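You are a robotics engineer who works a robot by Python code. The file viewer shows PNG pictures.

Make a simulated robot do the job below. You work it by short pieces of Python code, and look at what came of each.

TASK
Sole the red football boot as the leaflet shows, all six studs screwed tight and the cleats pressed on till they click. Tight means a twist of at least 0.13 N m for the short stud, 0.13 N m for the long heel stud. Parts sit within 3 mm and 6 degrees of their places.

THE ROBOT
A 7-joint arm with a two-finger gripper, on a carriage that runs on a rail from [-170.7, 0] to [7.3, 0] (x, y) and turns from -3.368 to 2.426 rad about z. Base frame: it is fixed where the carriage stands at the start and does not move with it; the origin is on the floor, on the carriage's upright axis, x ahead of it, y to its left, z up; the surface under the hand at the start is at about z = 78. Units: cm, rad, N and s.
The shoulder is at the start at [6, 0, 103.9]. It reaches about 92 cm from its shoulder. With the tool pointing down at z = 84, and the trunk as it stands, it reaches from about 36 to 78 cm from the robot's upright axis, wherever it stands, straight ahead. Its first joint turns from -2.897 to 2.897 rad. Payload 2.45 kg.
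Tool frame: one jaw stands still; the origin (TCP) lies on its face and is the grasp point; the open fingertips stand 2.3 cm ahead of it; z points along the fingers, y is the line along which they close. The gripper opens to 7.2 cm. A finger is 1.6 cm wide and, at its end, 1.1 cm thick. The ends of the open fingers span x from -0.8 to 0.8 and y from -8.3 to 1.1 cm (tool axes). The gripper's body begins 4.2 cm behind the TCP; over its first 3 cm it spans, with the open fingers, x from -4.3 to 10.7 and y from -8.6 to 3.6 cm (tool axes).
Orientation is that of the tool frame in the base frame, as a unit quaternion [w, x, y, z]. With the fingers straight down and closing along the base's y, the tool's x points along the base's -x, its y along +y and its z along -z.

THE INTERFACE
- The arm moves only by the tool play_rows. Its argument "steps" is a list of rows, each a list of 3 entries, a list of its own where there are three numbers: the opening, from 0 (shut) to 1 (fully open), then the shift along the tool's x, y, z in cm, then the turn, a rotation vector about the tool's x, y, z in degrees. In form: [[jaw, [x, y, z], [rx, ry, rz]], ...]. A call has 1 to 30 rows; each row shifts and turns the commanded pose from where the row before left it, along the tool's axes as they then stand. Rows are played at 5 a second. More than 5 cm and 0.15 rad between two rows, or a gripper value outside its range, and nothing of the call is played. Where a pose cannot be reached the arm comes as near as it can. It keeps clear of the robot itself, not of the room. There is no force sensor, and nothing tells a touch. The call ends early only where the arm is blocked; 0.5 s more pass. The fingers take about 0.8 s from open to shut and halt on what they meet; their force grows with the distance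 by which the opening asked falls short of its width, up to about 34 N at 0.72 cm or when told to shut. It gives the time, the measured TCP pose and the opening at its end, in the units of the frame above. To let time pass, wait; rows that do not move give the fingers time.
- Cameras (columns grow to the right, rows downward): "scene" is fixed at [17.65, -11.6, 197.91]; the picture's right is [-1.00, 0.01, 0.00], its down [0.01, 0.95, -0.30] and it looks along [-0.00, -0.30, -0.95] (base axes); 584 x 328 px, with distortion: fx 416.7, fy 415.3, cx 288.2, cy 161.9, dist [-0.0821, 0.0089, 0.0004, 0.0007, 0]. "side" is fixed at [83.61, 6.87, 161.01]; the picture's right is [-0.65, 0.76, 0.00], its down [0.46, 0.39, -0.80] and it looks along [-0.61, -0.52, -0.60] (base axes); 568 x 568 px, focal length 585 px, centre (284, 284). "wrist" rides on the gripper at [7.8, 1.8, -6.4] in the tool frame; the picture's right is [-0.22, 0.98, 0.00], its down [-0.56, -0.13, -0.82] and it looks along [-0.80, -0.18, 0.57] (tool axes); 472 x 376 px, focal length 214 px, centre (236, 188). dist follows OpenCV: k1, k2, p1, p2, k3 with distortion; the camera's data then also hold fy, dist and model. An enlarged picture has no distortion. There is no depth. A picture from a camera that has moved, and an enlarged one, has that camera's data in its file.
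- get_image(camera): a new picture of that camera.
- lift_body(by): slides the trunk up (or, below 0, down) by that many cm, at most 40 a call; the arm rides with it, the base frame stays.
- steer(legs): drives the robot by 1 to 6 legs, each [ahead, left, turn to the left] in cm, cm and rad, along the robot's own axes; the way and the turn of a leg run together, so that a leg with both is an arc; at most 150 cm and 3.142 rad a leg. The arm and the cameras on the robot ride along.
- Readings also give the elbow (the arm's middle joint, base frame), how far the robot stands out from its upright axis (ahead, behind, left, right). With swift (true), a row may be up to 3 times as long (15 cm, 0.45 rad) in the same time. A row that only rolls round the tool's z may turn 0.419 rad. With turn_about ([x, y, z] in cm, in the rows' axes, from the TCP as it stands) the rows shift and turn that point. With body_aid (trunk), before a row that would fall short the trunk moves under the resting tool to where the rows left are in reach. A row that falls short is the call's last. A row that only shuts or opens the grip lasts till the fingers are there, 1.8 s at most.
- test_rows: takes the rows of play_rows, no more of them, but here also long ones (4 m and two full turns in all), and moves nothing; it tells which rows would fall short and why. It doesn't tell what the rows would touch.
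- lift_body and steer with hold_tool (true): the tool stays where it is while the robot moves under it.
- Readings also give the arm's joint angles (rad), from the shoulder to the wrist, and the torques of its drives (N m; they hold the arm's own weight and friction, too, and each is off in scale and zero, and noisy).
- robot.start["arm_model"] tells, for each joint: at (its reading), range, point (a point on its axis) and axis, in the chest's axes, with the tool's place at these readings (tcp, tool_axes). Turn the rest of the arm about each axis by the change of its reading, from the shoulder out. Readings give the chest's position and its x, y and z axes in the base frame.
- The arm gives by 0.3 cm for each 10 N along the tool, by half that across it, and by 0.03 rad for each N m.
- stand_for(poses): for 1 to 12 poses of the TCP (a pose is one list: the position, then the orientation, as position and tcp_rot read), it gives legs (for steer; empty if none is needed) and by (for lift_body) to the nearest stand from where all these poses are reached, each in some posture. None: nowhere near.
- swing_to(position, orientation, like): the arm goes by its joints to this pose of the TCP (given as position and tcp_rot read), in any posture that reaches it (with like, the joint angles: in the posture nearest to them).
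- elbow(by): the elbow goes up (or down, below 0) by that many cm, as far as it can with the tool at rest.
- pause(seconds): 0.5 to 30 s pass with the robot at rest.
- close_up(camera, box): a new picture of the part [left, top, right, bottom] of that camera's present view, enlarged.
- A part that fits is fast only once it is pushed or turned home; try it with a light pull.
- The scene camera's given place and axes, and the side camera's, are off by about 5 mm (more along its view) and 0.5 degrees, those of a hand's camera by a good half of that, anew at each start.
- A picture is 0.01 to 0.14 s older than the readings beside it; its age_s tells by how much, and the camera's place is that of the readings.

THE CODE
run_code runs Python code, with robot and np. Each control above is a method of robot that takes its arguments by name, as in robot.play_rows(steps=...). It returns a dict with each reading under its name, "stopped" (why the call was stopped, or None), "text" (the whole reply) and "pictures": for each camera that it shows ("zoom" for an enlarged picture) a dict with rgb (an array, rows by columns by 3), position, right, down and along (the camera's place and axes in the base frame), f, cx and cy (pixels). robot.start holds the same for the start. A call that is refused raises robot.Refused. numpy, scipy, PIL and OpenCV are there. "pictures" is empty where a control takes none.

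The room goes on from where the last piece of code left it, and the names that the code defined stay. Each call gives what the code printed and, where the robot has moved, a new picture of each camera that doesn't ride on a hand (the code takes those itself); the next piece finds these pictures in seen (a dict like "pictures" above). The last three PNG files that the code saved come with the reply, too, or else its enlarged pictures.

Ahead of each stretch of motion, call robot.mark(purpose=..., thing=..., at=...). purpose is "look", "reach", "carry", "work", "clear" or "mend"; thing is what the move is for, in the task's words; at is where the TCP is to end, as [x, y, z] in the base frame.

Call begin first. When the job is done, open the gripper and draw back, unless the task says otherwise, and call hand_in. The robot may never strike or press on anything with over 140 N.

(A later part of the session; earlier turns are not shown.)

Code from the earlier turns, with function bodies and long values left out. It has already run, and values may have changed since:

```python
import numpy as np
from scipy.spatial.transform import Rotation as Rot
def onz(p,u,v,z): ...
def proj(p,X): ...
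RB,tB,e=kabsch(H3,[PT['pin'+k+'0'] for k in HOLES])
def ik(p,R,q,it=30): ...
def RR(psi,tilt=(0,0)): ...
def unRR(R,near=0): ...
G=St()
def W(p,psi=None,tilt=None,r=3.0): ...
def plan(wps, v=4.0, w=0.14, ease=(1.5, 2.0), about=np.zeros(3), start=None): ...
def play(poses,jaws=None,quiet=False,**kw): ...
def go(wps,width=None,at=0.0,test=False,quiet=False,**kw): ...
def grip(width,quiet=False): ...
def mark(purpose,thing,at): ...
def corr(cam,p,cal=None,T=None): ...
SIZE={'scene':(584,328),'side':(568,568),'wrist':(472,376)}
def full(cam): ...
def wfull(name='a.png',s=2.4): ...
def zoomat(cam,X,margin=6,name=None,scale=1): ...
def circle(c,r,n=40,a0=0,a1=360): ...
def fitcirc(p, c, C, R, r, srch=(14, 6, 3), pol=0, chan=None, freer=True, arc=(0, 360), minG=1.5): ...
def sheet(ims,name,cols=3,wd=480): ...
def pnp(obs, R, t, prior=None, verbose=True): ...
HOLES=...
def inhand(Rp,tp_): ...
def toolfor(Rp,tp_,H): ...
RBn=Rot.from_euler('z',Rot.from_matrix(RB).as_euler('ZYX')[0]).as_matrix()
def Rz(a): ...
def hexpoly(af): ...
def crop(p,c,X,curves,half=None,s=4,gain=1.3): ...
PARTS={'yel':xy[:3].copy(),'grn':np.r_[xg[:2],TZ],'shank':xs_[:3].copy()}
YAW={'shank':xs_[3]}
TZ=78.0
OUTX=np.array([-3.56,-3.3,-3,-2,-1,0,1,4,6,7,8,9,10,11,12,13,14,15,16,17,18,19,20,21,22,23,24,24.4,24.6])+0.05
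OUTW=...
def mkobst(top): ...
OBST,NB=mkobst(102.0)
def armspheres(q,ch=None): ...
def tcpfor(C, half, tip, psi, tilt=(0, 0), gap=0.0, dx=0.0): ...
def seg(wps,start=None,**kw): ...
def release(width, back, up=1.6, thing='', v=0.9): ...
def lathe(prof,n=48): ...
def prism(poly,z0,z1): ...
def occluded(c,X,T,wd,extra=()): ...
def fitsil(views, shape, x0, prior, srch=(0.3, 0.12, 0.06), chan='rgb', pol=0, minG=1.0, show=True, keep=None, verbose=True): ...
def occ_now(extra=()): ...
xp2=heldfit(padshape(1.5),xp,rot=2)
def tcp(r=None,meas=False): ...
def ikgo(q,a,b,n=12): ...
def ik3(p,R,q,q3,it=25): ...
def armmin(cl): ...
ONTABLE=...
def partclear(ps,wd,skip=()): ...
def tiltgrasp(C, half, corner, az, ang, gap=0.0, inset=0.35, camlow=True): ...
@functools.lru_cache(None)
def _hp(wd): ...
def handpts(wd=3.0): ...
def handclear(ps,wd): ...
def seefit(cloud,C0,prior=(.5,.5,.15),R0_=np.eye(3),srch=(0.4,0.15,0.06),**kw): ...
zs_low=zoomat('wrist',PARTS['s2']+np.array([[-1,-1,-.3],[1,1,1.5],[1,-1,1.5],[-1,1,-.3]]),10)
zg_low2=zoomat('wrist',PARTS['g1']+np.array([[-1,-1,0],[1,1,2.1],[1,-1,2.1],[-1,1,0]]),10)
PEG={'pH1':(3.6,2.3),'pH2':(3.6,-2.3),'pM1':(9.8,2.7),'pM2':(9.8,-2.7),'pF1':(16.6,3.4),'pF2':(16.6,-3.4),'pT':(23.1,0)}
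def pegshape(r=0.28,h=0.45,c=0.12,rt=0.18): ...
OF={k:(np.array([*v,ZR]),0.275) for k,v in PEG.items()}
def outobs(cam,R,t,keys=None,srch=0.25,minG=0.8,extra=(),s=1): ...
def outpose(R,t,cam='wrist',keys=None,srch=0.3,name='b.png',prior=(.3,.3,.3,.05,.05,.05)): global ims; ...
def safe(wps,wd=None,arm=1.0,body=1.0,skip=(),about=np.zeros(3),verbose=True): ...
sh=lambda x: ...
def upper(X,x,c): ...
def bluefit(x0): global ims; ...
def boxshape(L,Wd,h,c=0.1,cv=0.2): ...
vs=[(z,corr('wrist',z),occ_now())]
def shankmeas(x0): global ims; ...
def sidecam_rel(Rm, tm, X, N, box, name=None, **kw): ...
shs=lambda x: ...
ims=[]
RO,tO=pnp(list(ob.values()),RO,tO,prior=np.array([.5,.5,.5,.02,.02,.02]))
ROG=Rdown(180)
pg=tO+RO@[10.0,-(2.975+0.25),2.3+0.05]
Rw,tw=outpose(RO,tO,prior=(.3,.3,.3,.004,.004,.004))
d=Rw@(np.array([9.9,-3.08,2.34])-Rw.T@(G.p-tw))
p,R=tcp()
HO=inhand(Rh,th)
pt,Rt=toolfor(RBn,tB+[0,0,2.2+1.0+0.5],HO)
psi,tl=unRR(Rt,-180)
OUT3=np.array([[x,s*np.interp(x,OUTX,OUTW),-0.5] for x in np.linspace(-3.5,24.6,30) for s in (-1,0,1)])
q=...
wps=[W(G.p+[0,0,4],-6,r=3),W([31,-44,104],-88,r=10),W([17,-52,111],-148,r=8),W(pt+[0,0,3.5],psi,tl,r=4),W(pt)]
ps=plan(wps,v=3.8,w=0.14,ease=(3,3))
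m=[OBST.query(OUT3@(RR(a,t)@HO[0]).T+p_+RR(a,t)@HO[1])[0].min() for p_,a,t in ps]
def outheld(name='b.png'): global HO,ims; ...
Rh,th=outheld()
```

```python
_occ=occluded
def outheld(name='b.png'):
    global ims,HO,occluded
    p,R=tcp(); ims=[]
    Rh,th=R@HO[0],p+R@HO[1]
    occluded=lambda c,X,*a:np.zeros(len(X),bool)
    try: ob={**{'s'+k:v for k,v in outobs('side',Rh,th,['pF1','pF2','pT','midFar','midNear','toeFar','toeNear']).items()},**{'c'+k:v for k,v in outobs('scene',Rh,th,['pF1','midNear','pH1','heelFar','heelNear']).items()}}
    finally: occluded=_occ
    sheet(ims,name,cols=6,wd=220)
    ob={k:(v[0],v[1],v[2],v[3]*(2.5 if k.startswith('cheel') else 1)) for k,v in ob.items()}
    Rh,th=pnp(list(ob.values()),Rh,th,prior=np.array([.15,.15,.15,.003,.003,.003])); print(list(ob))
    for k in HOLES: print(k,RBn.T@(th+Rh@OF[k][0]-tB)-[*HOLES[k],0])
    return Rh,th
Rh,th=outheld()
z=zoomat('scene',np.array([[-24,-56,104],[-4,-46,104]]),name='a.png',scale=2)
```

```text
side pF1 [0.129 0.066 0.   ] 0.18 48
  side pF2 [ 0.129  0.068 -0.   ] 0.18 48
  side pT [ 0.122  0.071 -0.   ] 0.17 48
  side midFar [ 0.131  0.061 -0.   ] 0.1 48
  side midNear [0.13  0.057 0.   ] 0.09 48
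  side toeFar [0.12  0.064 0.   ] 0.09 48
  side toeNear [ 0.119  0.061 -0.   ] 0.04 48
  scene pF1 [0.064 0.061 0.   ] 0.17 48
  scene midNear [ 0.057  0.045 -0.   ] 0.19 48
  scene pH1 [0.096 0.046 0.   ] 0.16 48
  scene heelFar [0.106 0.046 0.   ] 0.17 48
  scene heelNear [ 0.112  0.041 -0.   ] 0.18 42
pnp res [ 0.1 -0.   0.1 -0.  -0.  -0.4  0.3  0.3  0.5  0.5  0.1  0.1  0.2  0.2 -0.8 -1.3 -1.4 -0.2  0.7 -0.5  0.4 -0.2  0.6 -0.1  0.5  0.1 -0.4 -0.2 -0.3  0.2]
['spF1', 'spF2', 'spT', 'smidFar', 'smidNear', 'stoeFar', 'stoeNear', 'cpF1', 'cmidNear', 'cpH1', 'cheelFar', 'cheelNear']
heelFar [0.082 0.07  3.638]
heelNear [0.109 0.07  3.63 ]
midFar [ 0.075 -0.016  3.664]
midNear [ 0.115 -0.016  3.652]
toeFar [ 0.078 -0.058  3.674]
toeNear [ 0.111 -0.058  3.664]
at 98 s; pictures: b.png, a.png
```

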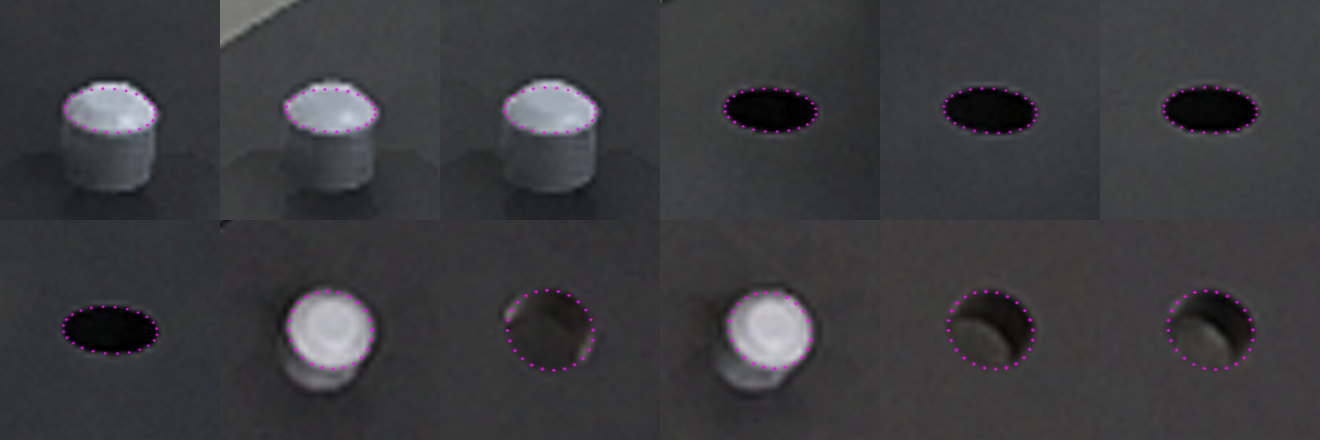

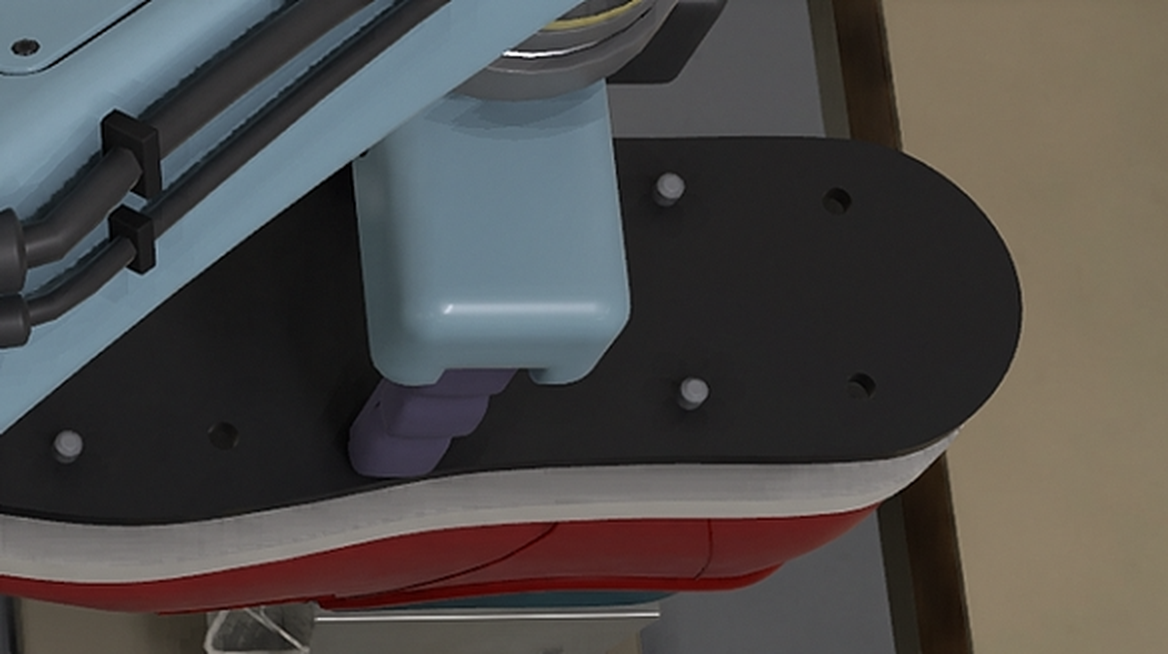

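```python
ab=RR(G.psi,G.tilt).T@(th+Rh@[10.5,0,0]-G.p)
go([W(th+Rh@[10.5,0,0]*1+(G.p-tcp()[0])+[-0.07,0,-0.78],G.psi+0.25)],about=ab,v=0.45)
Rh,th=outheld()
```

```text
t 99.4 pos [ -9.59 -54.39 105.92] err [ 0.04  0.04 -0.06] rot err [-0.21 -0.05 -0.16] w 5.83 stopped None
   q [1.213, 0.929, -1.25, 1.447, 0.379, 1.667, 0.147] tq [0.25, -23.22, -8.34, -6.65, -0.13, -0.11, 0.16] elbow [14.41, -32.32, 127.25] chest [0.0, -0.03, 103.91]
  side pF1 [0.018 0.095 0.   ] 0.22 48
  side pF2 [ 0.04   0.102 -0.   ] 0.22 48
  side pT [ 0.024  0.122 -0.   ] 0.18 48
  side midFar [0.041 0.094 0.   ] 0.09 48
  side midNear [0.026 0.082 0.   ] 0.08 48
  side toeFar [0.03  0.115 0.   ] 0.11 48
  side toeNear [0.017 0.102 0.   ] 0.09 48
  scene pF1 [-0.082  0.066 -0.   ] 0.11 48
  scene midNear [-0.115  0.073 -0.   ] 0.42 29
  scene pH1 [-0.044  0.036  0.   ] 0.14 48
  scene heelFar [-0.019  0.028  0.   ] 0.06 48
  scene heelNear [-0.03   0.017  0.   ] 0.15 48
pnp res [ 0.1  0.3  0.4  0.1 -0.1 -0.4  0.3  0.2  0.6  0.4 -0.2 -0.1  0.3  0.1 -0.9 -0.4 -3.6 -1.4  0.7 -0.4  0.5 -0.1  0.6  0.1 -0.5 -0.1 -0.5  0.  -0.2  0.8]
['spF1', 'spF2', 'spT', 'smidFar', 'smidNear', 'stoeFar', 'stoeNear', 'cpF1', 'cmidNear', 'cpH1', 'cheelFar', 'cheelNear']
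heelFar [-0.125 -0.035  2.841]
heelNear [-0.137 -0.035  2.83 ]
midFar [-0.122  0.003  2.85 ]
midNear [-0.14   0.003  2.833]
toeFar [-0.123  0.021  2.851]
toeNear [-0.138  0.021  2.837]
at 99 s; pictures: scene, side, b.png
```

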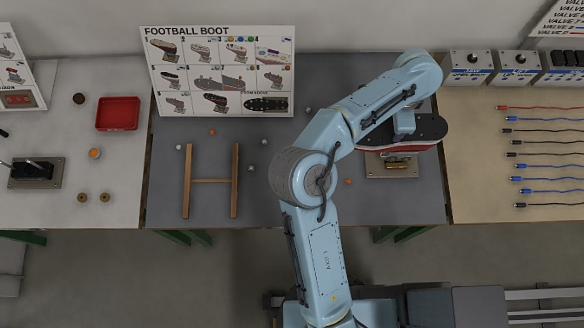

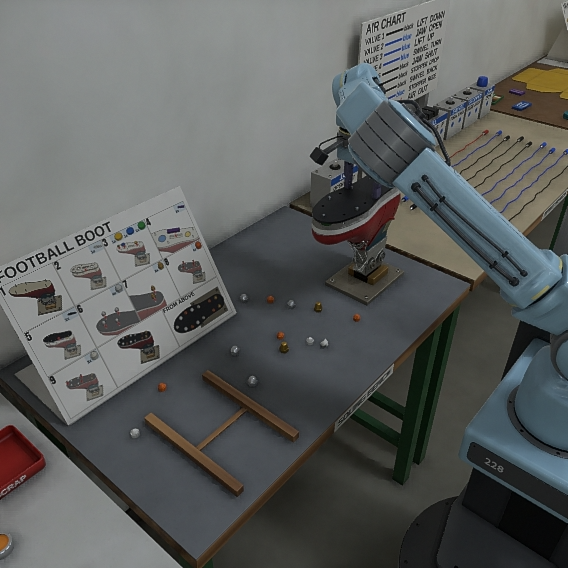

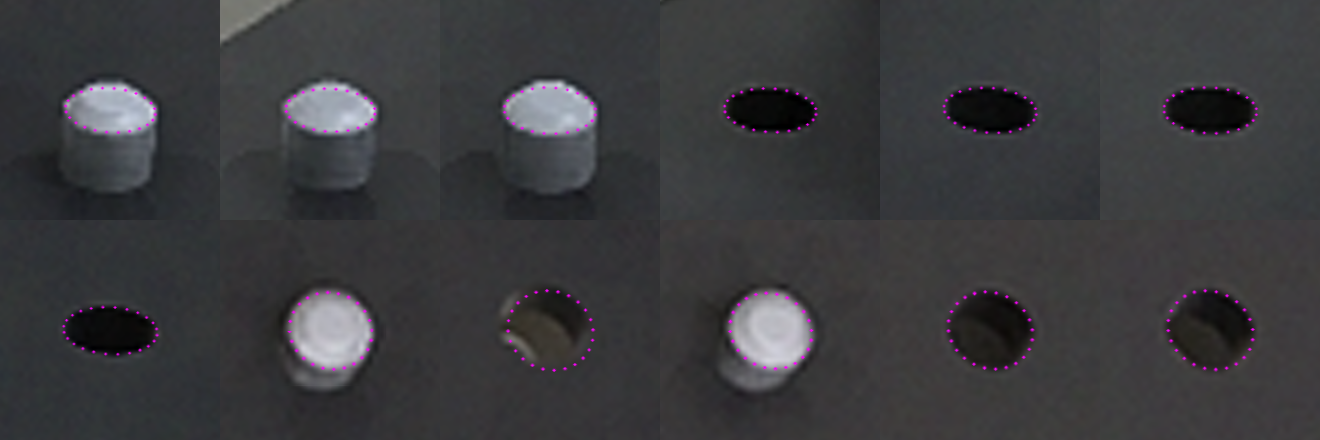

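```python
go([W(G.p+[0.05,0,-0.1],r=0.05),W(G.p+[0.05,0,-0.62])],v=0.25)
Rh,th=outheld()
z=zoomat('side',np.array([[-14,-56,103],[6,-46,100],[6,-56,100]]),name='a.png',scale=1.8)
```

```text
t 100.7 pos [ -9.61 -54.52 105.24] err [-0.03 -0.09 -0.12] rot err [-0.21 -0.17 -0.16] w 5.83 stopped None
   q [1.211, 0.935, -1.248, 1.454, 0.391, 1.656, 0.148] tq [0.21, -23.35, -8.47, -6.99, -0.21, -0.04, 0.1] elbow [14.35, -32.54, 127.13] chest [0.0, -0.03, 103.91]
  side pF1 [ 0.004 -0.001  0.   ] 0.14 48
  side pF2 [0.028 0.007 0.   ] 0.2 48
  side pT [ 0.022  0.021 -0.   ] 0.24 48
  side midFar [ 0.025 -0.008 -0.   ] 0.13 42
  side midNear [ 0.008 -0.015 -0.   ] 0.15 40
  side toeFar [0.026 0.012 0.   ] 0.13 41
  side toeNear [ 0.012  0.002 -0.   ] 0.2 40
  scene pF1 [-0.03  -0.004  0.   ] 0.13 48
  scene midNear [-0.034 -0.018 -0.   ] 0.32 39
  scene pH1 [-0.001 -0.018 -0.   ] 0.1 48
  scene heelFar [ 0.009 -0.022  0.   ] 0.26 40
  scene heelNear [ 0.002 -0.037  0.   ] 0.23 39
pnp res [-0.3  0.3  0.1 -0.  -0.2 -0.5  0.6  0.4  0.6  0.5  0.1 -0.1  0.3  0.  -0.8 -0.6 -1.1  0.1  0.7 -0.8  0.3 -0.3  0.4  0.  -0.1 -0.3 -0.2  0.2 -0.1  0.5]
['spF1', 'spF2', 'spT', 'smidFar', 'smidNear', 'stoeFar', 'stoeNear', 'cpF1', 'cmidNear', 'cpH1', 'cheelFar', 'cheelNear']
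heelFar [-0.018 -0.074  2.26 ]
heelNear [-0.026 -0.074  2.248]
midFar [-0.016 -0.048  2.278]
midNear [-0.028 -0.048  2.261]
toeFar [-0.017 -0.036  2.284]
toeNear [-0.027 -0.036  2.269]
at 101 s; pictures: scene, side, b.png, a.png
```

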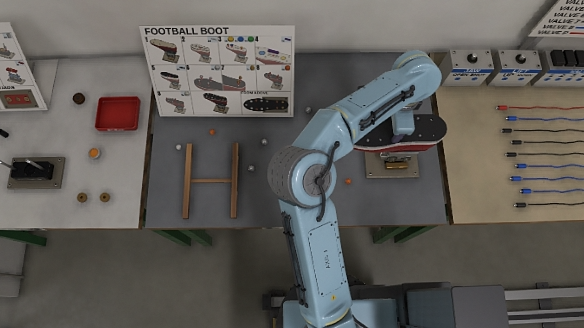

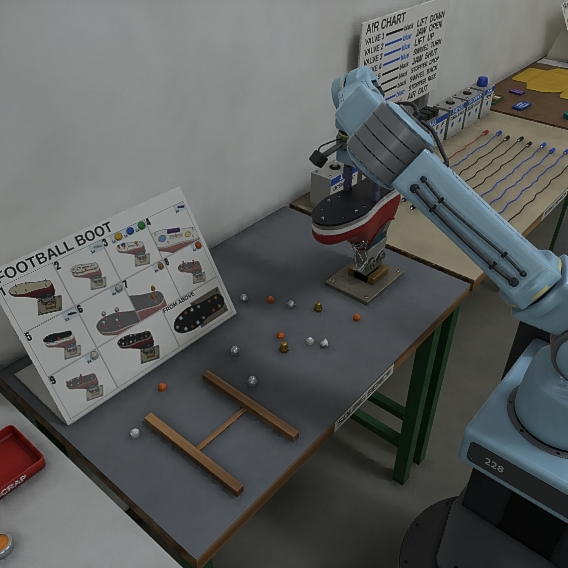

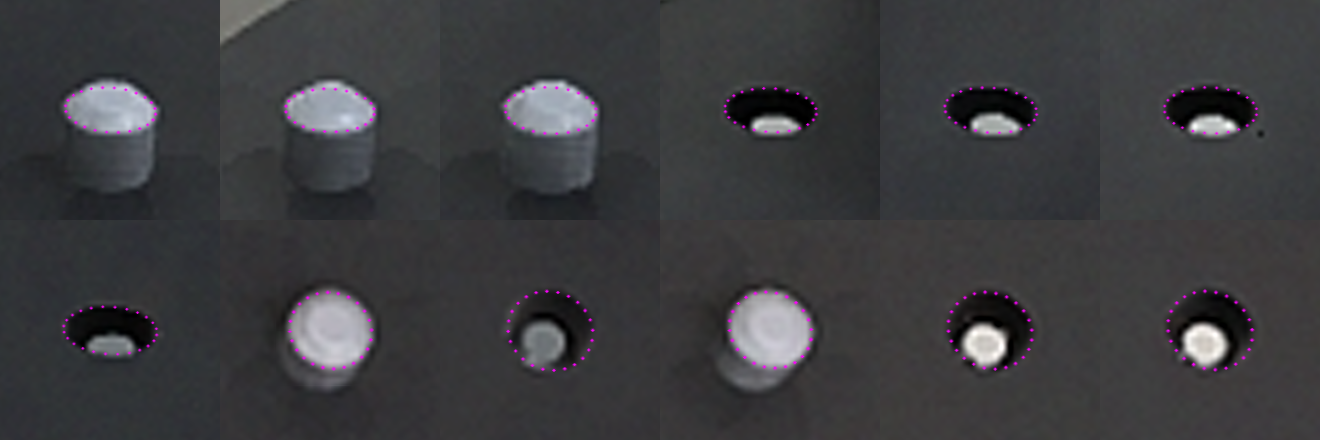

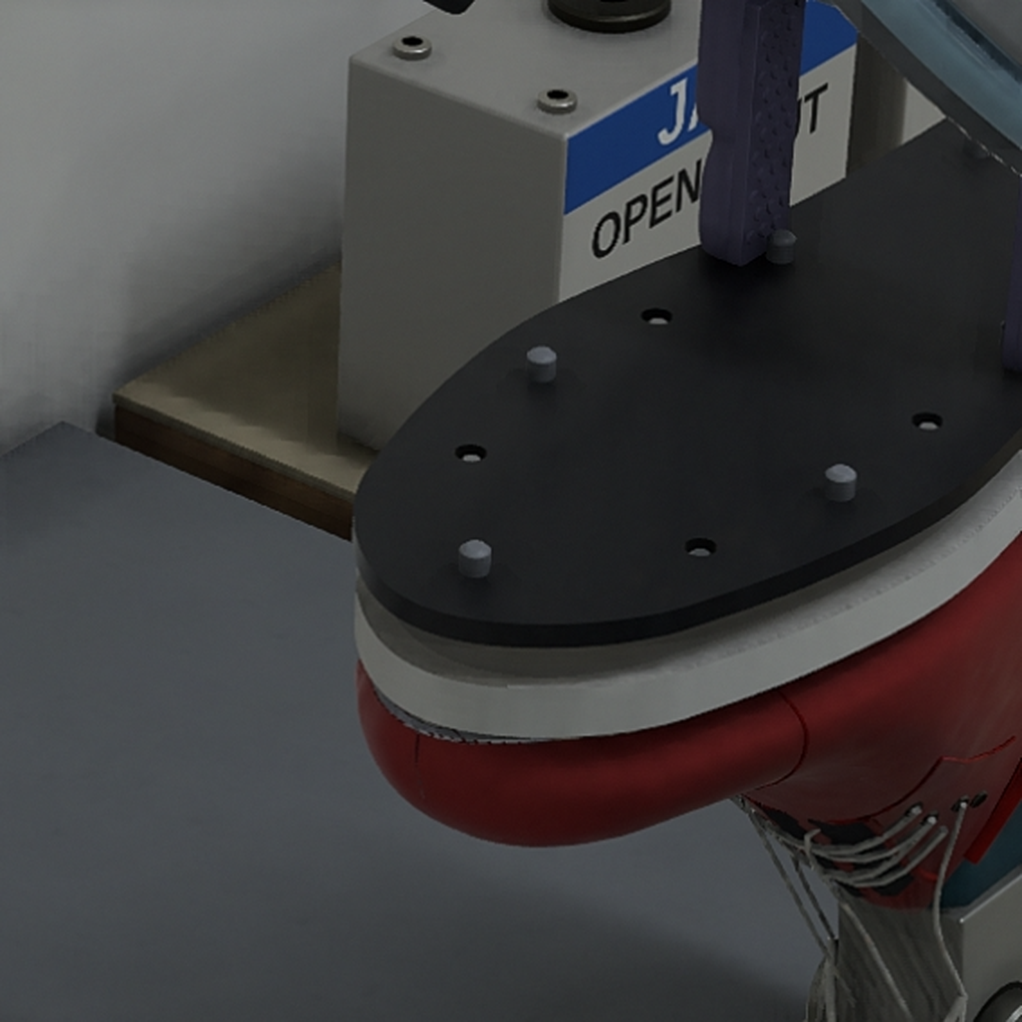

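```python
go([W(G.p+[0.0,0.03,-0.83])],v=0.4)
ps,js,s=release(6.7,0.3,thing='outsole'); ps+=seg([W(s[0]+[0,0,1.5])],s,v=0.8,ease=(1,1)); play(ps,[6.7/7.2]*len(ps))
ims=[]; Ro,to=RBn,tB+[0,0,1.5]
ob={**{'s'+k:v for k,v in outobs('side',Ro,to,['pF1','pF2','pT','pM2']).items()},**{'c'+k:v for k,v in outobs('scene',Ro,to,['pF1','pH1','pH2']).items()}}
Ro,to=pnp(list(ob.values()),Ro,to,prior=np.array([.15,.15,.15,.003,.003,.003])); print(to-tB,Rot.from_matrix(Ro).as_euler('ZYX',degrees=True))
z=zoomat('side',np.array([[-14,-56,103],[6,-46,100],[6,-56,100]]),name='a.png',scale=1.8)
def studshape(af=1.7,h=0.85,r0=0.8,r1=0.45,h1=1.45,h2=1.6,r2=0.25): return [prism(hexpoly(af),0,h),lathe([(r0,h),(r1,h1),(r2,h2-0.03),(0.01,h2)],36)]
ims=[]
for z,nm,x0 in ((zs_low,'s2',[1.7,.85,.8,.5,1.45,1.6,.3]),(zg_low2,'g1',[1.7,.85,.8,.5,1.95,2.1,.3])):
    x=fitsil([(z,corr('wrist',z))],lambda x:[a@Rz(x[3]).T+x[:3] for a in studshape(*x[4:])],[*PARTS[nm][:2],78.07,YAW[nm],*x0],[.3,.3,.1,3,.001,.1,.1,.1,.1,.1,.1],srch=(0.15,0.08,0.05,0.03),minG=0.5)
sheet(ims,'b.png',cols=2,wd=700)
```

```text
t 101.9 pos [ -9.62 -54.52 104.35] err [-0.04 -0.12 -0.18] rot err [-0.1  -0.17 -0.16] w 5.83 stopped None
   q [1.211, 0.944, -1.243, 1.466, 0.407, 1.639, 0.148] tq [0.71, -22.68, -7.87, -6.86, -0.26, 0.03, 0.11] elbow [14.32, -32.71, 126.79] chest [0.0, -0.02, 103.91]
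t 103.4 pos [ -9.6  -54.82 105.84] err [-0.03 -0.12 -0.19] rot err [-0.1  -0.05 -0.16] w 6.7 stopped None
   q [1.216, 0.942, -1.26, 1.429, 0.38, 1.688, 0.14] tq [0.76, -22.96, -8.08, -6.81, -0.21, 0.01, 0.14] elbow [14.1, -32.78, 126.68] chest [0.0, -0.02, 103.91]
  side pF1 [0.036 0.062 0.   ] 0.2 48
  side pF2 [0.047 0.068 0.   ] 0.2 48
  side pT [0.047 0.085 0.   ] 0.2 48
  side pM2 [0.03  0.028 0.   ] 0.16 48
  scene pF1 [-0.036  0.056  0.   ] 0.14 48
pnp res [ 0.2 -0.  -0.1 -0.2  0.3  0.1  0.5  0.4 -0.5 -1.4 -0.2 -0.2 -0.2 -0.2  0.5  0.8]
[-0.033 -0.025  1.474] [ 0.223  0.079 -0.036]
  fit [  4.519 -58.21   78.081  31.449   1.7     0.854   0.693   0.439   1.559   1.6     0.3  ] med 0.1 [(44, 45)]
  fit [  1.515 -52.801  78.044 -11.896   1.7     0.899   0.847   0.519   2.078   2.1     0.3  ] med 0.08 [(45, 45)]
at 103 s; pictures: scene, side, a.png, b.png
```

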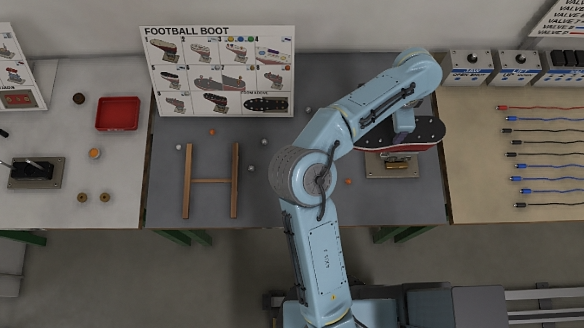

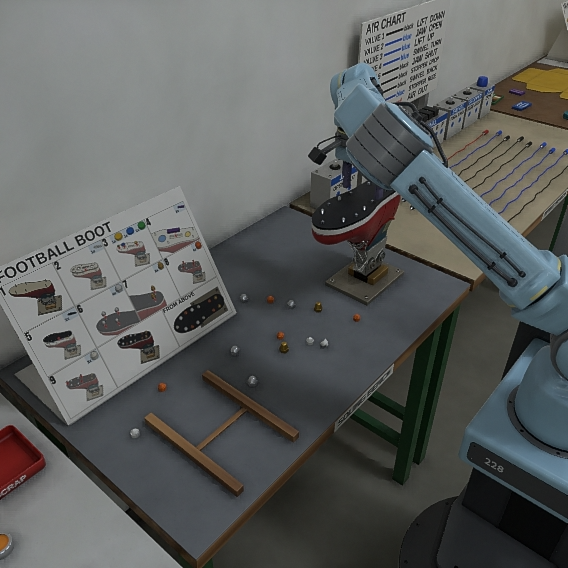

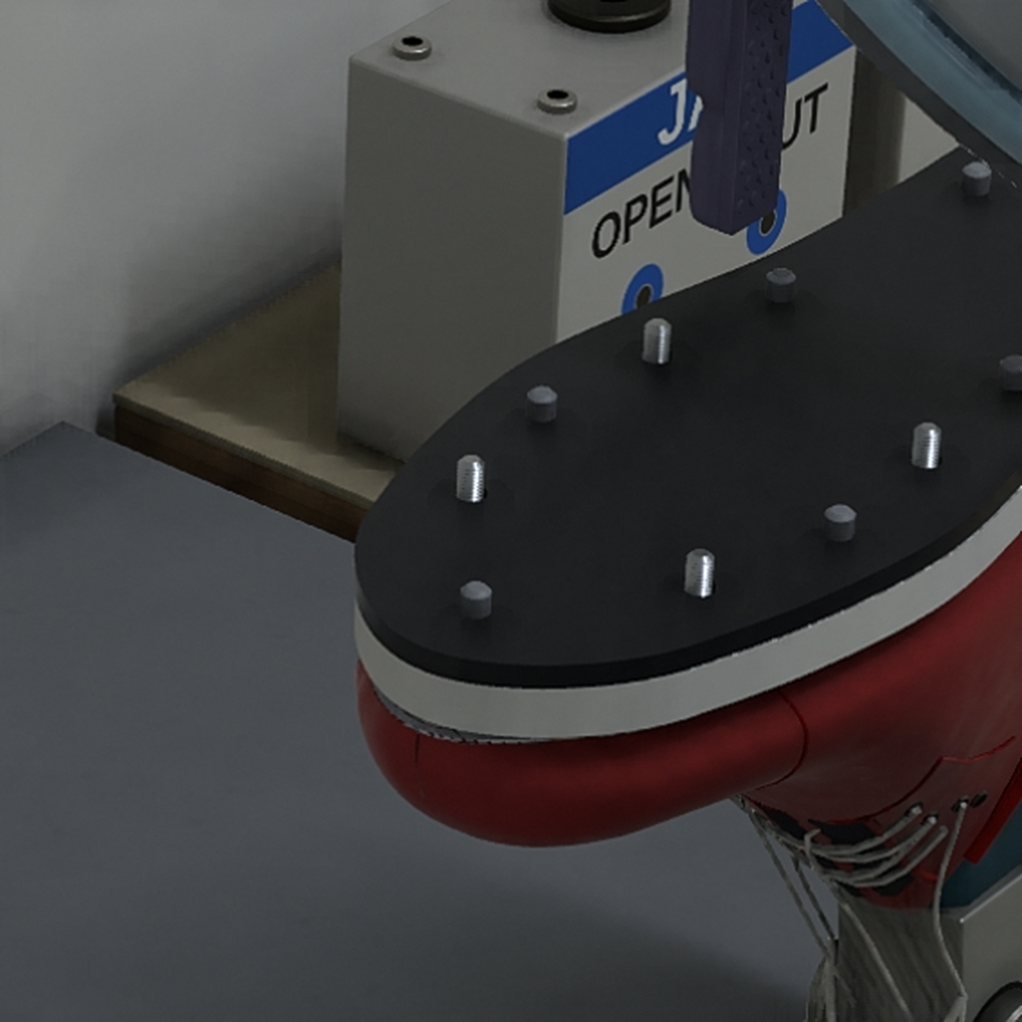

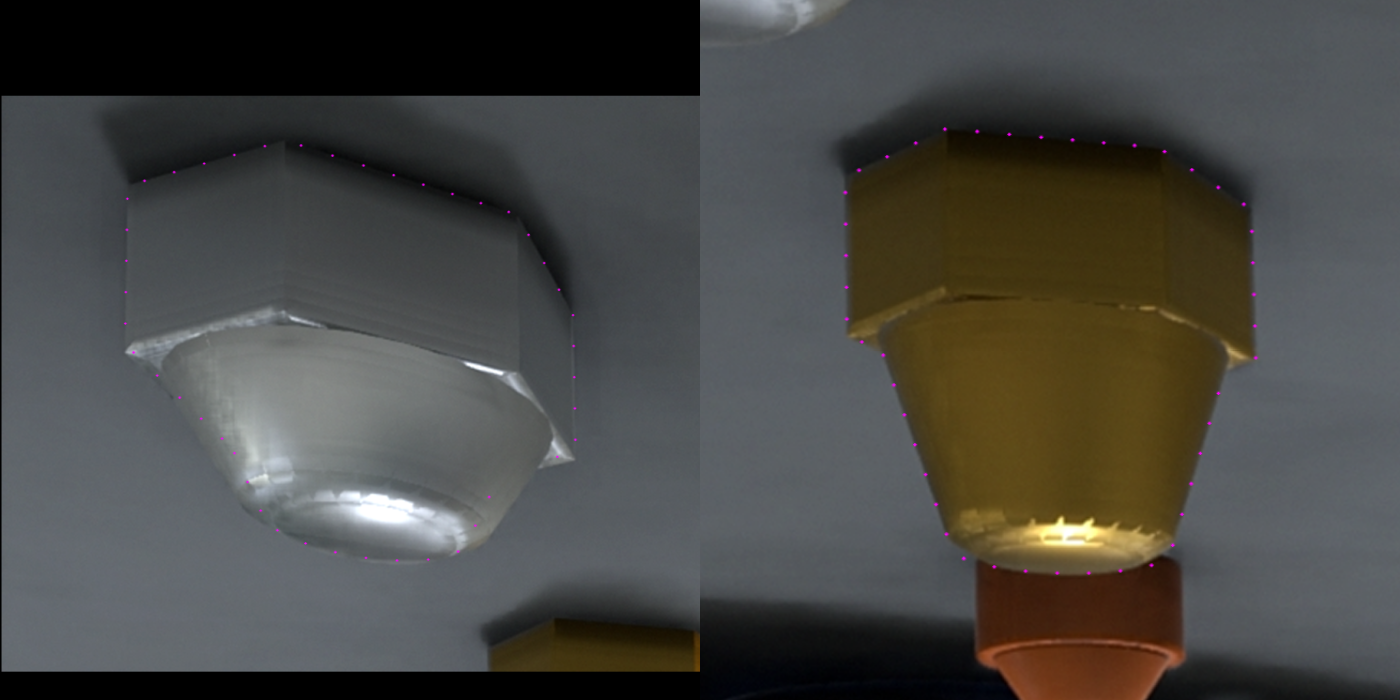

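```python
OBST,NB=mkobst(103.0)
ZO=tB[2]+1.47
ims=[]
x=fitsil([(zs_low,corr('wrist',zs_low))],lambda x:[a@Rz(x[3]).T+x[:3] for a in studshape(*x[4:])],[4.519,-58.21,78.08,31.4,1.7,.9,.84,.54,1.5,1.62,.3],[.3,.3,.1,3,.001,.001,.001,.05,.05,.05,.1],srch=(0.05,0.03),minG=0.5)
STUD={'s':studshape(*x[4:]),'g':studshape(1.7,.9,.84,.52,2.05,2.11,.3)}
PARTS['s2']=np.array([4.55,-58.33,TZ]);YAW['s2']=31.5; ONTABLE.pop('shank')
def flatpsi(yaw,near): 
    a=yaw-90; return a+60*np.round((near-a)/60)
def pinxy(k): return (tB+RBn@[*HOLES[k],0])[:2]
nm='s4'; psi=flatpsi(YAW[nm],0); C=PARTS[nm]*[1,1,0]+[0,0,TZ]; print(psi)
pg=tcpfor(C,0.85,0.18,psi,gap=0.3); pre=pg+[0,0,2.2]
wps=[W(G.p+[0,0,3],-175,r=2),W([15,-49,107],-85,r=12),W(pre+[-1,0,7],psi-8,(0,0),r=4),W(pre,psi)]
q=safe(wps+[W(pg)],2.6,skip=[nm]); print(len(plan(wps,v=3.8)))
mark('reach','short stud',pg)
go(wps,width=2.5,at=0.3,v=3.8)
def studfit(kind,C0,yaw0,R0_=np.eye(3),prior=(.5,.5,.1,4),srch=(0.25,0.12,0.06,0.03),views=None,tilt=False,name='b.png',keep=None):
    global ims
    cl=STUD[kind]; ims=[]
    z=zoomat('wrist',(np.vstack(cl)@(R0_@Rz(yaw0)).T+C0)[::3],12); vs=[(z,corr('wrist',z),occ_now())]+(views or [])
    if tilt: x=fitsil(vs,lambda x:[a@(Rot.from_rotvec([x[4],x[5],0]).as_matrix()@R0_@Rz(x[3])).T+x[:3] for a in cl],[*C0,yaw0,0,0],[*prior,tilt,tilt],srch=srch,minG=0.6,keep=keep)
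    else: x=fitsil(vs,lambda x:[a@(R0_@Rz(x[3])).T+x[:3] for a in cl],[*C0,yaw0],prior,srch=srch,minG=0.6,keep=keep)
    if name: sheet(ims,name,cols=len(ims),wd=600)
    return x
xs=studfit('s',C,YAW[nm])
```

```text
fit [  4.519 -58.212  78.083  31.365   1.7     0.9     0.84    0.525   1.516   1.62    0.3  ] med 0.06 [(42, 42)]
9.795293272682983
  n 46 {'body': (5.0, 24), 'fing': (1.7, 16)} q [ 0.99  0.92 -0.24  1.77  0.26  0.58 -1.81] lim [1.64 1.14 1.31 0.77 2.52 1.14 1.19]
   parts {}
27
t 109.2 pos [ 27.2  -47.91  82.75] err [ 0.05 -0.1   0.07] rot err [0.22 0.13 0.07] w 2.5 stopped None
   q [0.984, 0.883, -0.244, 1.772, 0.213, 0.623, -1.796] tq [0.4, -25.62, -2.17, -6.01, -0.08, -0.16, 0.1] elbow [23.92, -28.72, 126.7] chest [0.04, -0.07, 103.95]
  fit [ 27.256 -48.989  78.036 -18.79 ] med 0.09 [(37, 38)]
at 109 s; pictures: scene, side, b.png
```

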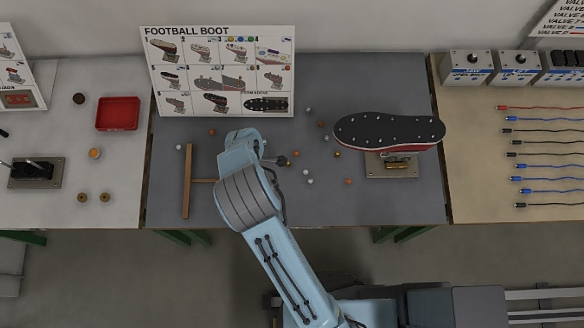

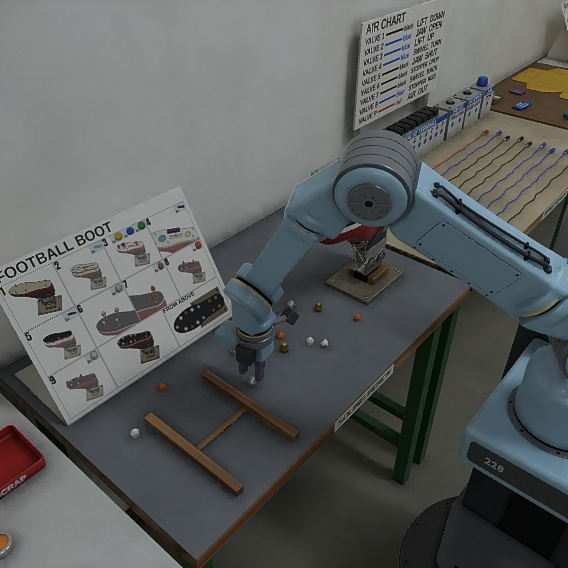

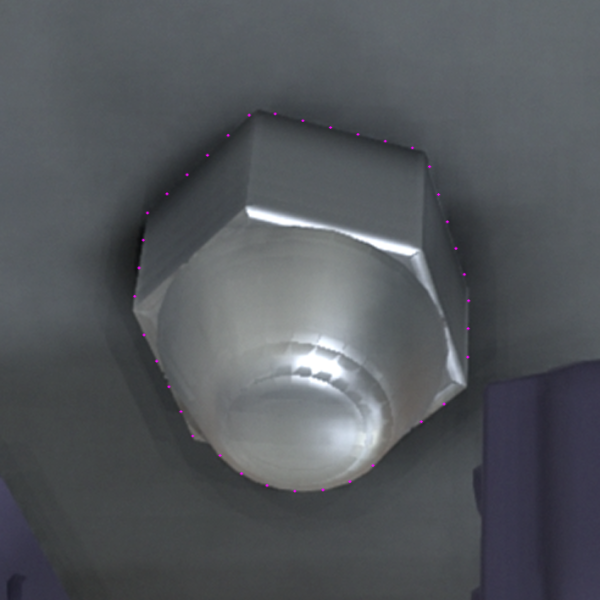

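```python
psi=flatpsi(xs[3],G.psi); tgt=tcpfor(xs[:3],0.85,0.28,psi,gap=0.1)
go([W(tgt+[0,0,1.1],psi,r=0.5),W(tgt,psi)],v=1.0,quiet=True)
grip(1.15); ONTABLE.pop(nm)
key='midFar'; ZP=tB[2]+2.2
ph=tcpfor(np.r_[pinxy(key),ZP+1.5],0.81,0.2,psi)
mark('carry','short stud',ph-[0,0,2.2])
wps=[W(G.p+[0,0,4],r=3),W([17,-51,110],r=12),W(ph+[0,0,3],r=3),W(ph)]
safe(wps); go(wps,v=3.8,ease=(2,3))
p,R=tcp(); xs=studfit('s',p+R@[0,-0.81,2.5],G.psi+90,prior=(.2,.2,.2,2),tilt=0.02); LS=R.T@(xs[:3]-p); print('in tool',LS,xs[3]-G.psi,np.degrees(xs[4:]))
PIN=lathe([(0.25,-0.7),(0.25,-0.12),(0.14,0)],36)
def pinfit(key,name='c.png',extra=()):
    global ims
    ims=[]; C=np.r_[pinxy(key),ZP]; z=zoomat('wrist',PIN+C,14)
    x=fitsil([(z,corr('wrist',z),occ_now(extra))],lambda x:[PIN+x],C,[.2,.2,.1],srch=(0.2,0.1,0.05,0.03),minG=1.0,keep=lambda X,x,c:X[:,2]>x[2]-0.6)
    if name: sheet(ims,name,cols=1,wd=600)
    return x
xp=pinfit(key); print('stud-pin',xs[:3]-xp)
wfull()
```

```text
t 111.2 pos [ 27.04 -48.19  80.54] err [-0.03 -0.13 -0.08] rot err [ 0.23  0.02 -0.07] w 1.62 stopped None
   q [1.005, 0.923, -0.22, 1.758, 0.22, 0.583, -1.81] tq [0.47, -25.05, -2.03, -6.31, -0.06, -0.18, 0.06] elbow [23.85, -29.69, 125.55] chest [0.03, -0.07, 103.95]
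  n 37 {'fing': (1.6, 36)} q [ 1.55  0.58 -0.39  1.49 -0.13  1.32 -2.55] lim [1.32 1.17 2.17 0.79 2.66 1.47 0.44]
   parts {}
t 115.1 pos [ -6.34 -53.84 106.76] err [ 0.01 -0.05 -0.11] rot err [ 0.    0.   -0.19] w 1.62 stopped None
   q [1.536, 0.585, -0.408, 1.492, -0.122, 1.316, -2.557] tq [0.68, -22.53, -2.49, -9.63, -0.04, -0.12, 0.09] elbow [5.29, -25.52, 135.77] chest [0.03, -0.07, 103.91]
  fit [ -6.122 -54.594 104.319 101.973   0.003  -0.003] med 0.06 [(16, 40)]
in tool [-0.066 -0.835  2.55 ] 90.76380404326808 [ 0.182 -0.154]
  fit [ -6.12  -54.605 102.915] med 0.05 [(43, 70)]
stud-pin [-0.001  0.011  1.404]
at 115 s; pictures: scene, side, b.png, c.png, a.png
```

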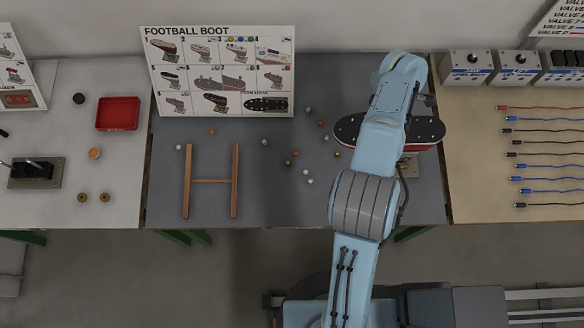

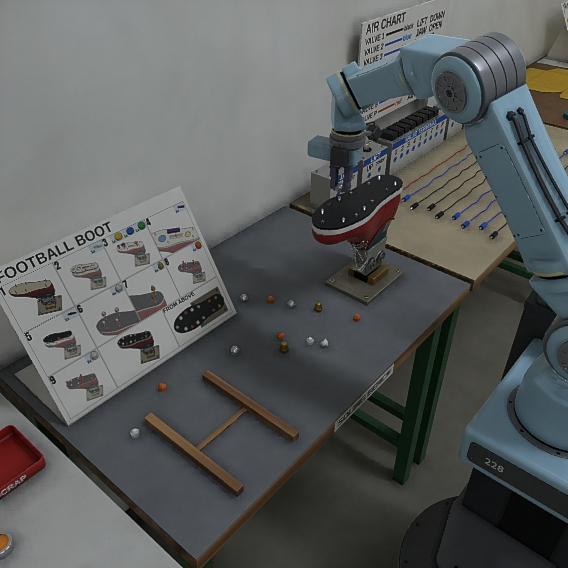

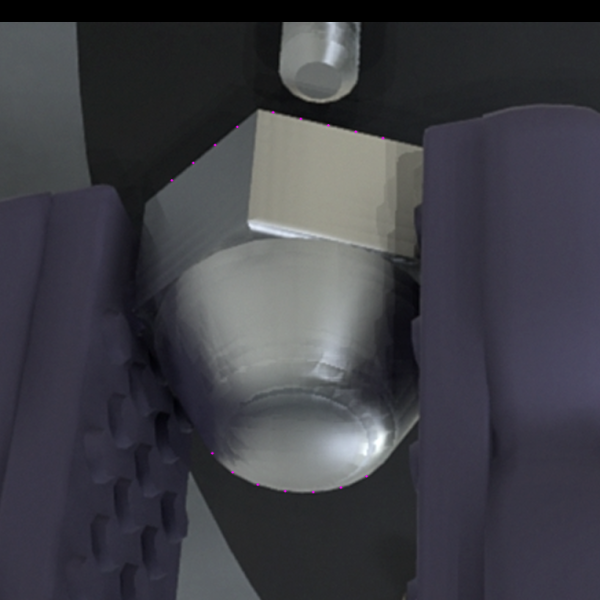

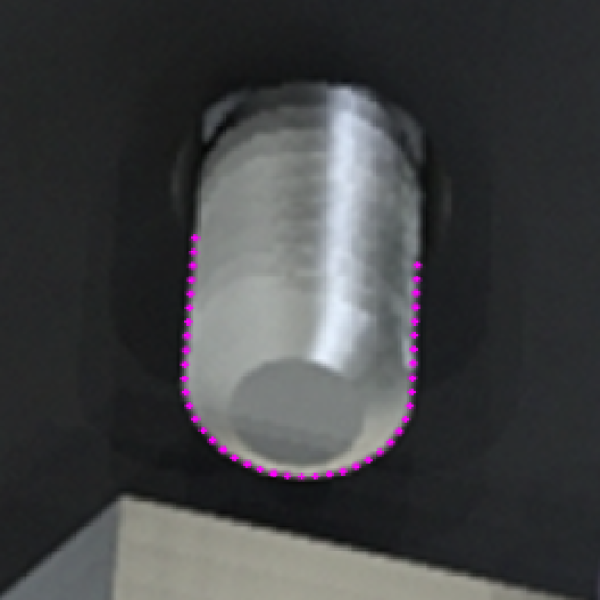

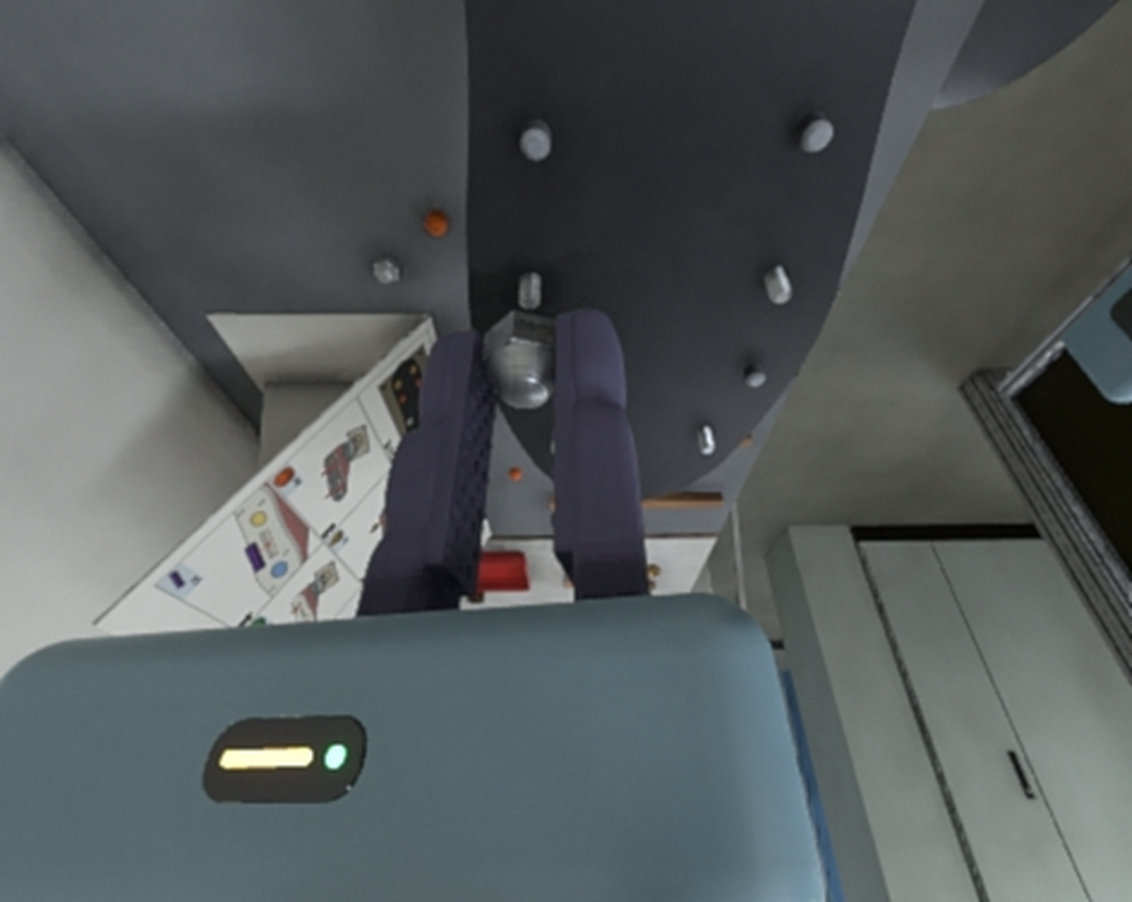

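```python
import io,contextlib
@contextlib.contextmanager
def hush():
    with contextlib.redirect_stdout(io.StringIO()): yield
RO_,TO_=Rz(0.15),np.array([*(tB[:2]+[-0.03,-0.02]),ZO])
FREEPEGS=list(PEG)
def locate(extra=(),name=None,keys=None):
    # outsole's pose in the hand's (commanded) frame, from the free pegs
    global ims
    keep=ims; ims=[]
    with hush(): ob=outobs('wrist',RO_,TO_,keys or FREEPEGS,0.25,extra=extra)
    if name and ims: sheet(ims,name,cols=4,wd=300)
    ims=keep
    ob={k:v for k,v in ob.items() if np.linalg.norm(v[0]['position']-TO_-RO_@v[1])<19}
    cen=np.mean([v[1] for v in ob.values()],0); 
    R1,t1=pnp([(c,X-cen,uv,s) for c,X,uv,s in ob.values()],RO_,TO_+RO_@cen,prior=np.array([.15,.15,.15,.003,.003,.003]),verbose=False); t1=t1-R1@cen
    print('  pegs',list(ob),'res',np.round([np.linalg.norm(proj(c,t1+R1@X)[0]-uv) for c,X,uv,s in ob.values()],1),'shift',t1+R1@cen-TO_-RO_@cen,np.round(np.degrees(Rot.from_matrix(R1@RO_.T).as_rotvec()),2))
    return R1,t1
def heldbox(L,h=1.7,r=1.0): return [(L+[-r,-r,-h],L+[r,r,0])]
R1,t1=locate(heldbox(LS),name='a.png')
xp2=t1+R1@[*HOLES[key],0.73]; print('pin by pegs',xp2,'direct',xp)
def siderel(R1,t1,keys,box):
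    global ims
    keep=ims; ims=[]
    with hush(): ob=outobs('side',R1,t1,keys)
    ims=keep
    d=np.median([onz(c,*uv,(t1+R1@X)[2])-(t1+R1@X) for c,X,uv,s in ob.values()],0); print('  side shift',d,len(ob))
    zs=zoomat('side',box,6); cs=corr('side',zs); cs['position']=cs['position']-d; return (zs,cs,occ_now())
vs=siderel(R1,t1,['pF1','pM1','pH1','pT'],xs[None,:3])
xs2=studfit('s',xs[:3],xs[3],prior=(.2,.2,.2,2),tilt=0.01,views=[vs]); print('in tool',R.T@(xs2[:3]-p),'stud-pin',xs2[:3]-xp2)
ims=[]; xq=fitsil([(lambda z:(z,corr('wrist',z),occ_now()))(zoomat('wrist',PIN+xp,14)),vs],lambda x:[PIN+x],xp,[.2,.2,.2],srch=(0.1,0.05,0.03),keep=lambda X,x,c:X[:,2]>x[2]-0.55); sheet(ims,'c.png',cols=2)
print('pin tri',xq,'in sole',R1.T@(xq-t1))
```

```text
numpy/_core/fromnumeric.py:3860: RuntimeWarning: Mean of empty slice.
  return _methods._mean(a, axis=axis, dtype=dtype,
numpy/_core/_methods.py:144: RuntimeWarning: invalid value encountered in scalar divide
  ret = ret.dtype.type(ret / rcount)
Traceback (most recent call last):
  File "code77", line 21, in <module>
    R1,t1=locate(heldbox(LS),name='a.png')
          ~~~~~~^^^^^^^^^^^^^^^^^^^^^^^^^^
  File "code77", line 17, in locate
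    R1,t1=pnp([(c,X-cen,uv,s) for c,X,uv,s in ob.values()],RO_,TO_+RO_@cen,prior=np.array([.15,.15,.15,.003,.003,.003]),verbose=False); t1=t1-R1@cen
                                                                   ~~~^~~~
ValueError: matmul: Input operand 1 does not have enough dimensions (has 0, gufunc core with signature (n?,k),(k,m?)->(n?,m?) requires 1)
at 115 s; pictures: a.png
```

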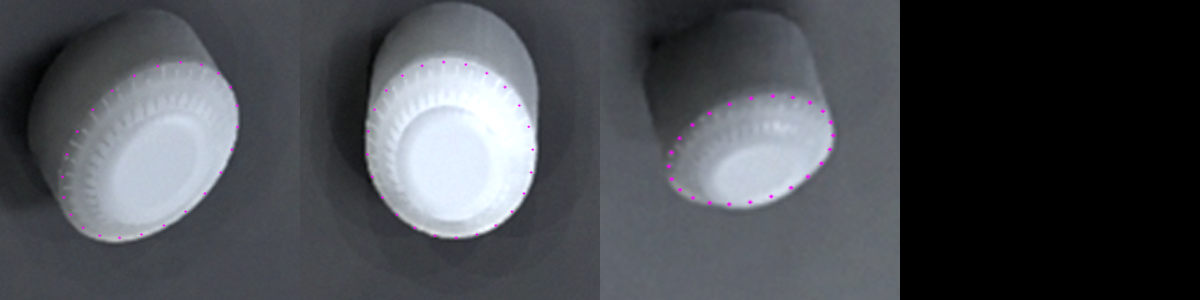

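```python
OF.update({k:(np.array([*v,0.40]),0.284) for k,v in PEG.items()})
def outobs(cam,R,t,keys=None,srch=0.25,minG=0.8,extra=(),s=1):
    ob={}; T=tcp(); wd=G.last['width']; fc=full(cam)
    for k in keys or OF:
        X,r=OF[k]; C=t+R@X; uv=proj(fc,C)[0]
        if (C-fc['position'])@fc['along']<2 or not(6<uv[0]<SIZE[cam][0]-6 and 6<uv[1]<SIZE[cam][1]-6): continue
        if occluded(fc,circle(C,r,8)[0],T,wd,extra).sum()>2: continue
        z=zoomat(cam,circle(C,r+0.3,8)[0],4); c=corr(cam,z); px=c['f']/((C-c['position'])@c['along'])
        f=fitcirc(z,c,C,R,r,[max(2,a*px) for a in (srch,0.08,0.03)],-1 if k in PEG else 1,freer=False,minG=minG)
        if f is None: continue
        Xc=circle([0,0,0],r,24)[0]@R.T+f[0]; ims.append(crop(z,c,Xc,[Xc],s=3 if cam=='wrist' else 6,gain=1.8))
        print(' ',cam,k,R.T@(f[0]-C),round(f[2],2),f[3])
        if f[3]>=36 and f[2]<(1.1 if cam=='wrist' else 0.35): ob[k]=(c,X,proj(c,f[0])[0],(1.0 if cam=='wrist' else 0.35))
    return ob
R1,t1=locate(heldbox(LS),name='a.png')
xp2=t1+R1@[*HOLES[key],0.73]; print('pin by pegs',xp2,'direct',xp)
def siderel(R1,t1,keys,box):
    global ims
    keep=ims; ims=[]
    with hush(): ob=outobs('side',R1,t1,keys)
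    ims=keep
    d=np.median([onz(c,*uv,(t1+R1@X)[2])-(t1+R1@X) for c,X,uv,s in ob.values()],0); print('  side shift',d,len(ob))
    zs=zoomat('side',box,6); cs=corr('side',zs); cs['position']=cs['position']-d; return (zs,cs,occ_now())
vs=siderel(R1,t1,['pF1','pM1','pH1','pT'],xs[None,:3])
xs2=studfit('s',xs[:3],xs[3],prior=(.2,.2,.2,2),tilt=0.01,views=[vs]); print('in tool',R.T@(xs2[:3]-p),'stud-pin',xs2[:3]-xp2)
ims=[]; xq=fitsil([(lambda z:(z,corr('wrist',z),occ_now()))(zoomat('wrist',PIN+xp,14)),vs],lambda x:[PIN+x],xp,[.2,.2,.2],srch=(0.1,0.05,0.03),keep=lambda X,x,c:X[:,2]>x[2]-0.55); sheet(ims,'c.png',cols=2)
print('pin tri',xq,'in sole',R1.T@(xq-t1))
```

```text
pegs ['pM1', 'pM2', 'pF1'] res [0.1 0.  0.1] shift [ 0.059 -0.009  0.049] [ 0.01 -0.02  0.03]
pin by pegs [ -6.156 -54.596 102.917] direct [ -6.12  -54.605 102.915]
  side shift [0.02  0.073 0.   ] 4
  fit [ -6.111 -54.597 104.306 101.922   0.002  -0.   ] med 0.11 [(16, 40), (20, 41)]
in tool [-0.076 -0.84   2.562] stud-pin [ 0.046 -0.001  1.388]
  fit [ -6.118 -54.605 102.909] med 0.09 [(41, 70), (43, 70)]
pin tri [ -6.118 -54.605 102.909] in sole [13.339 -3.11   0.722]
at 115 s; pictures: a.png, b.png, c.png
```

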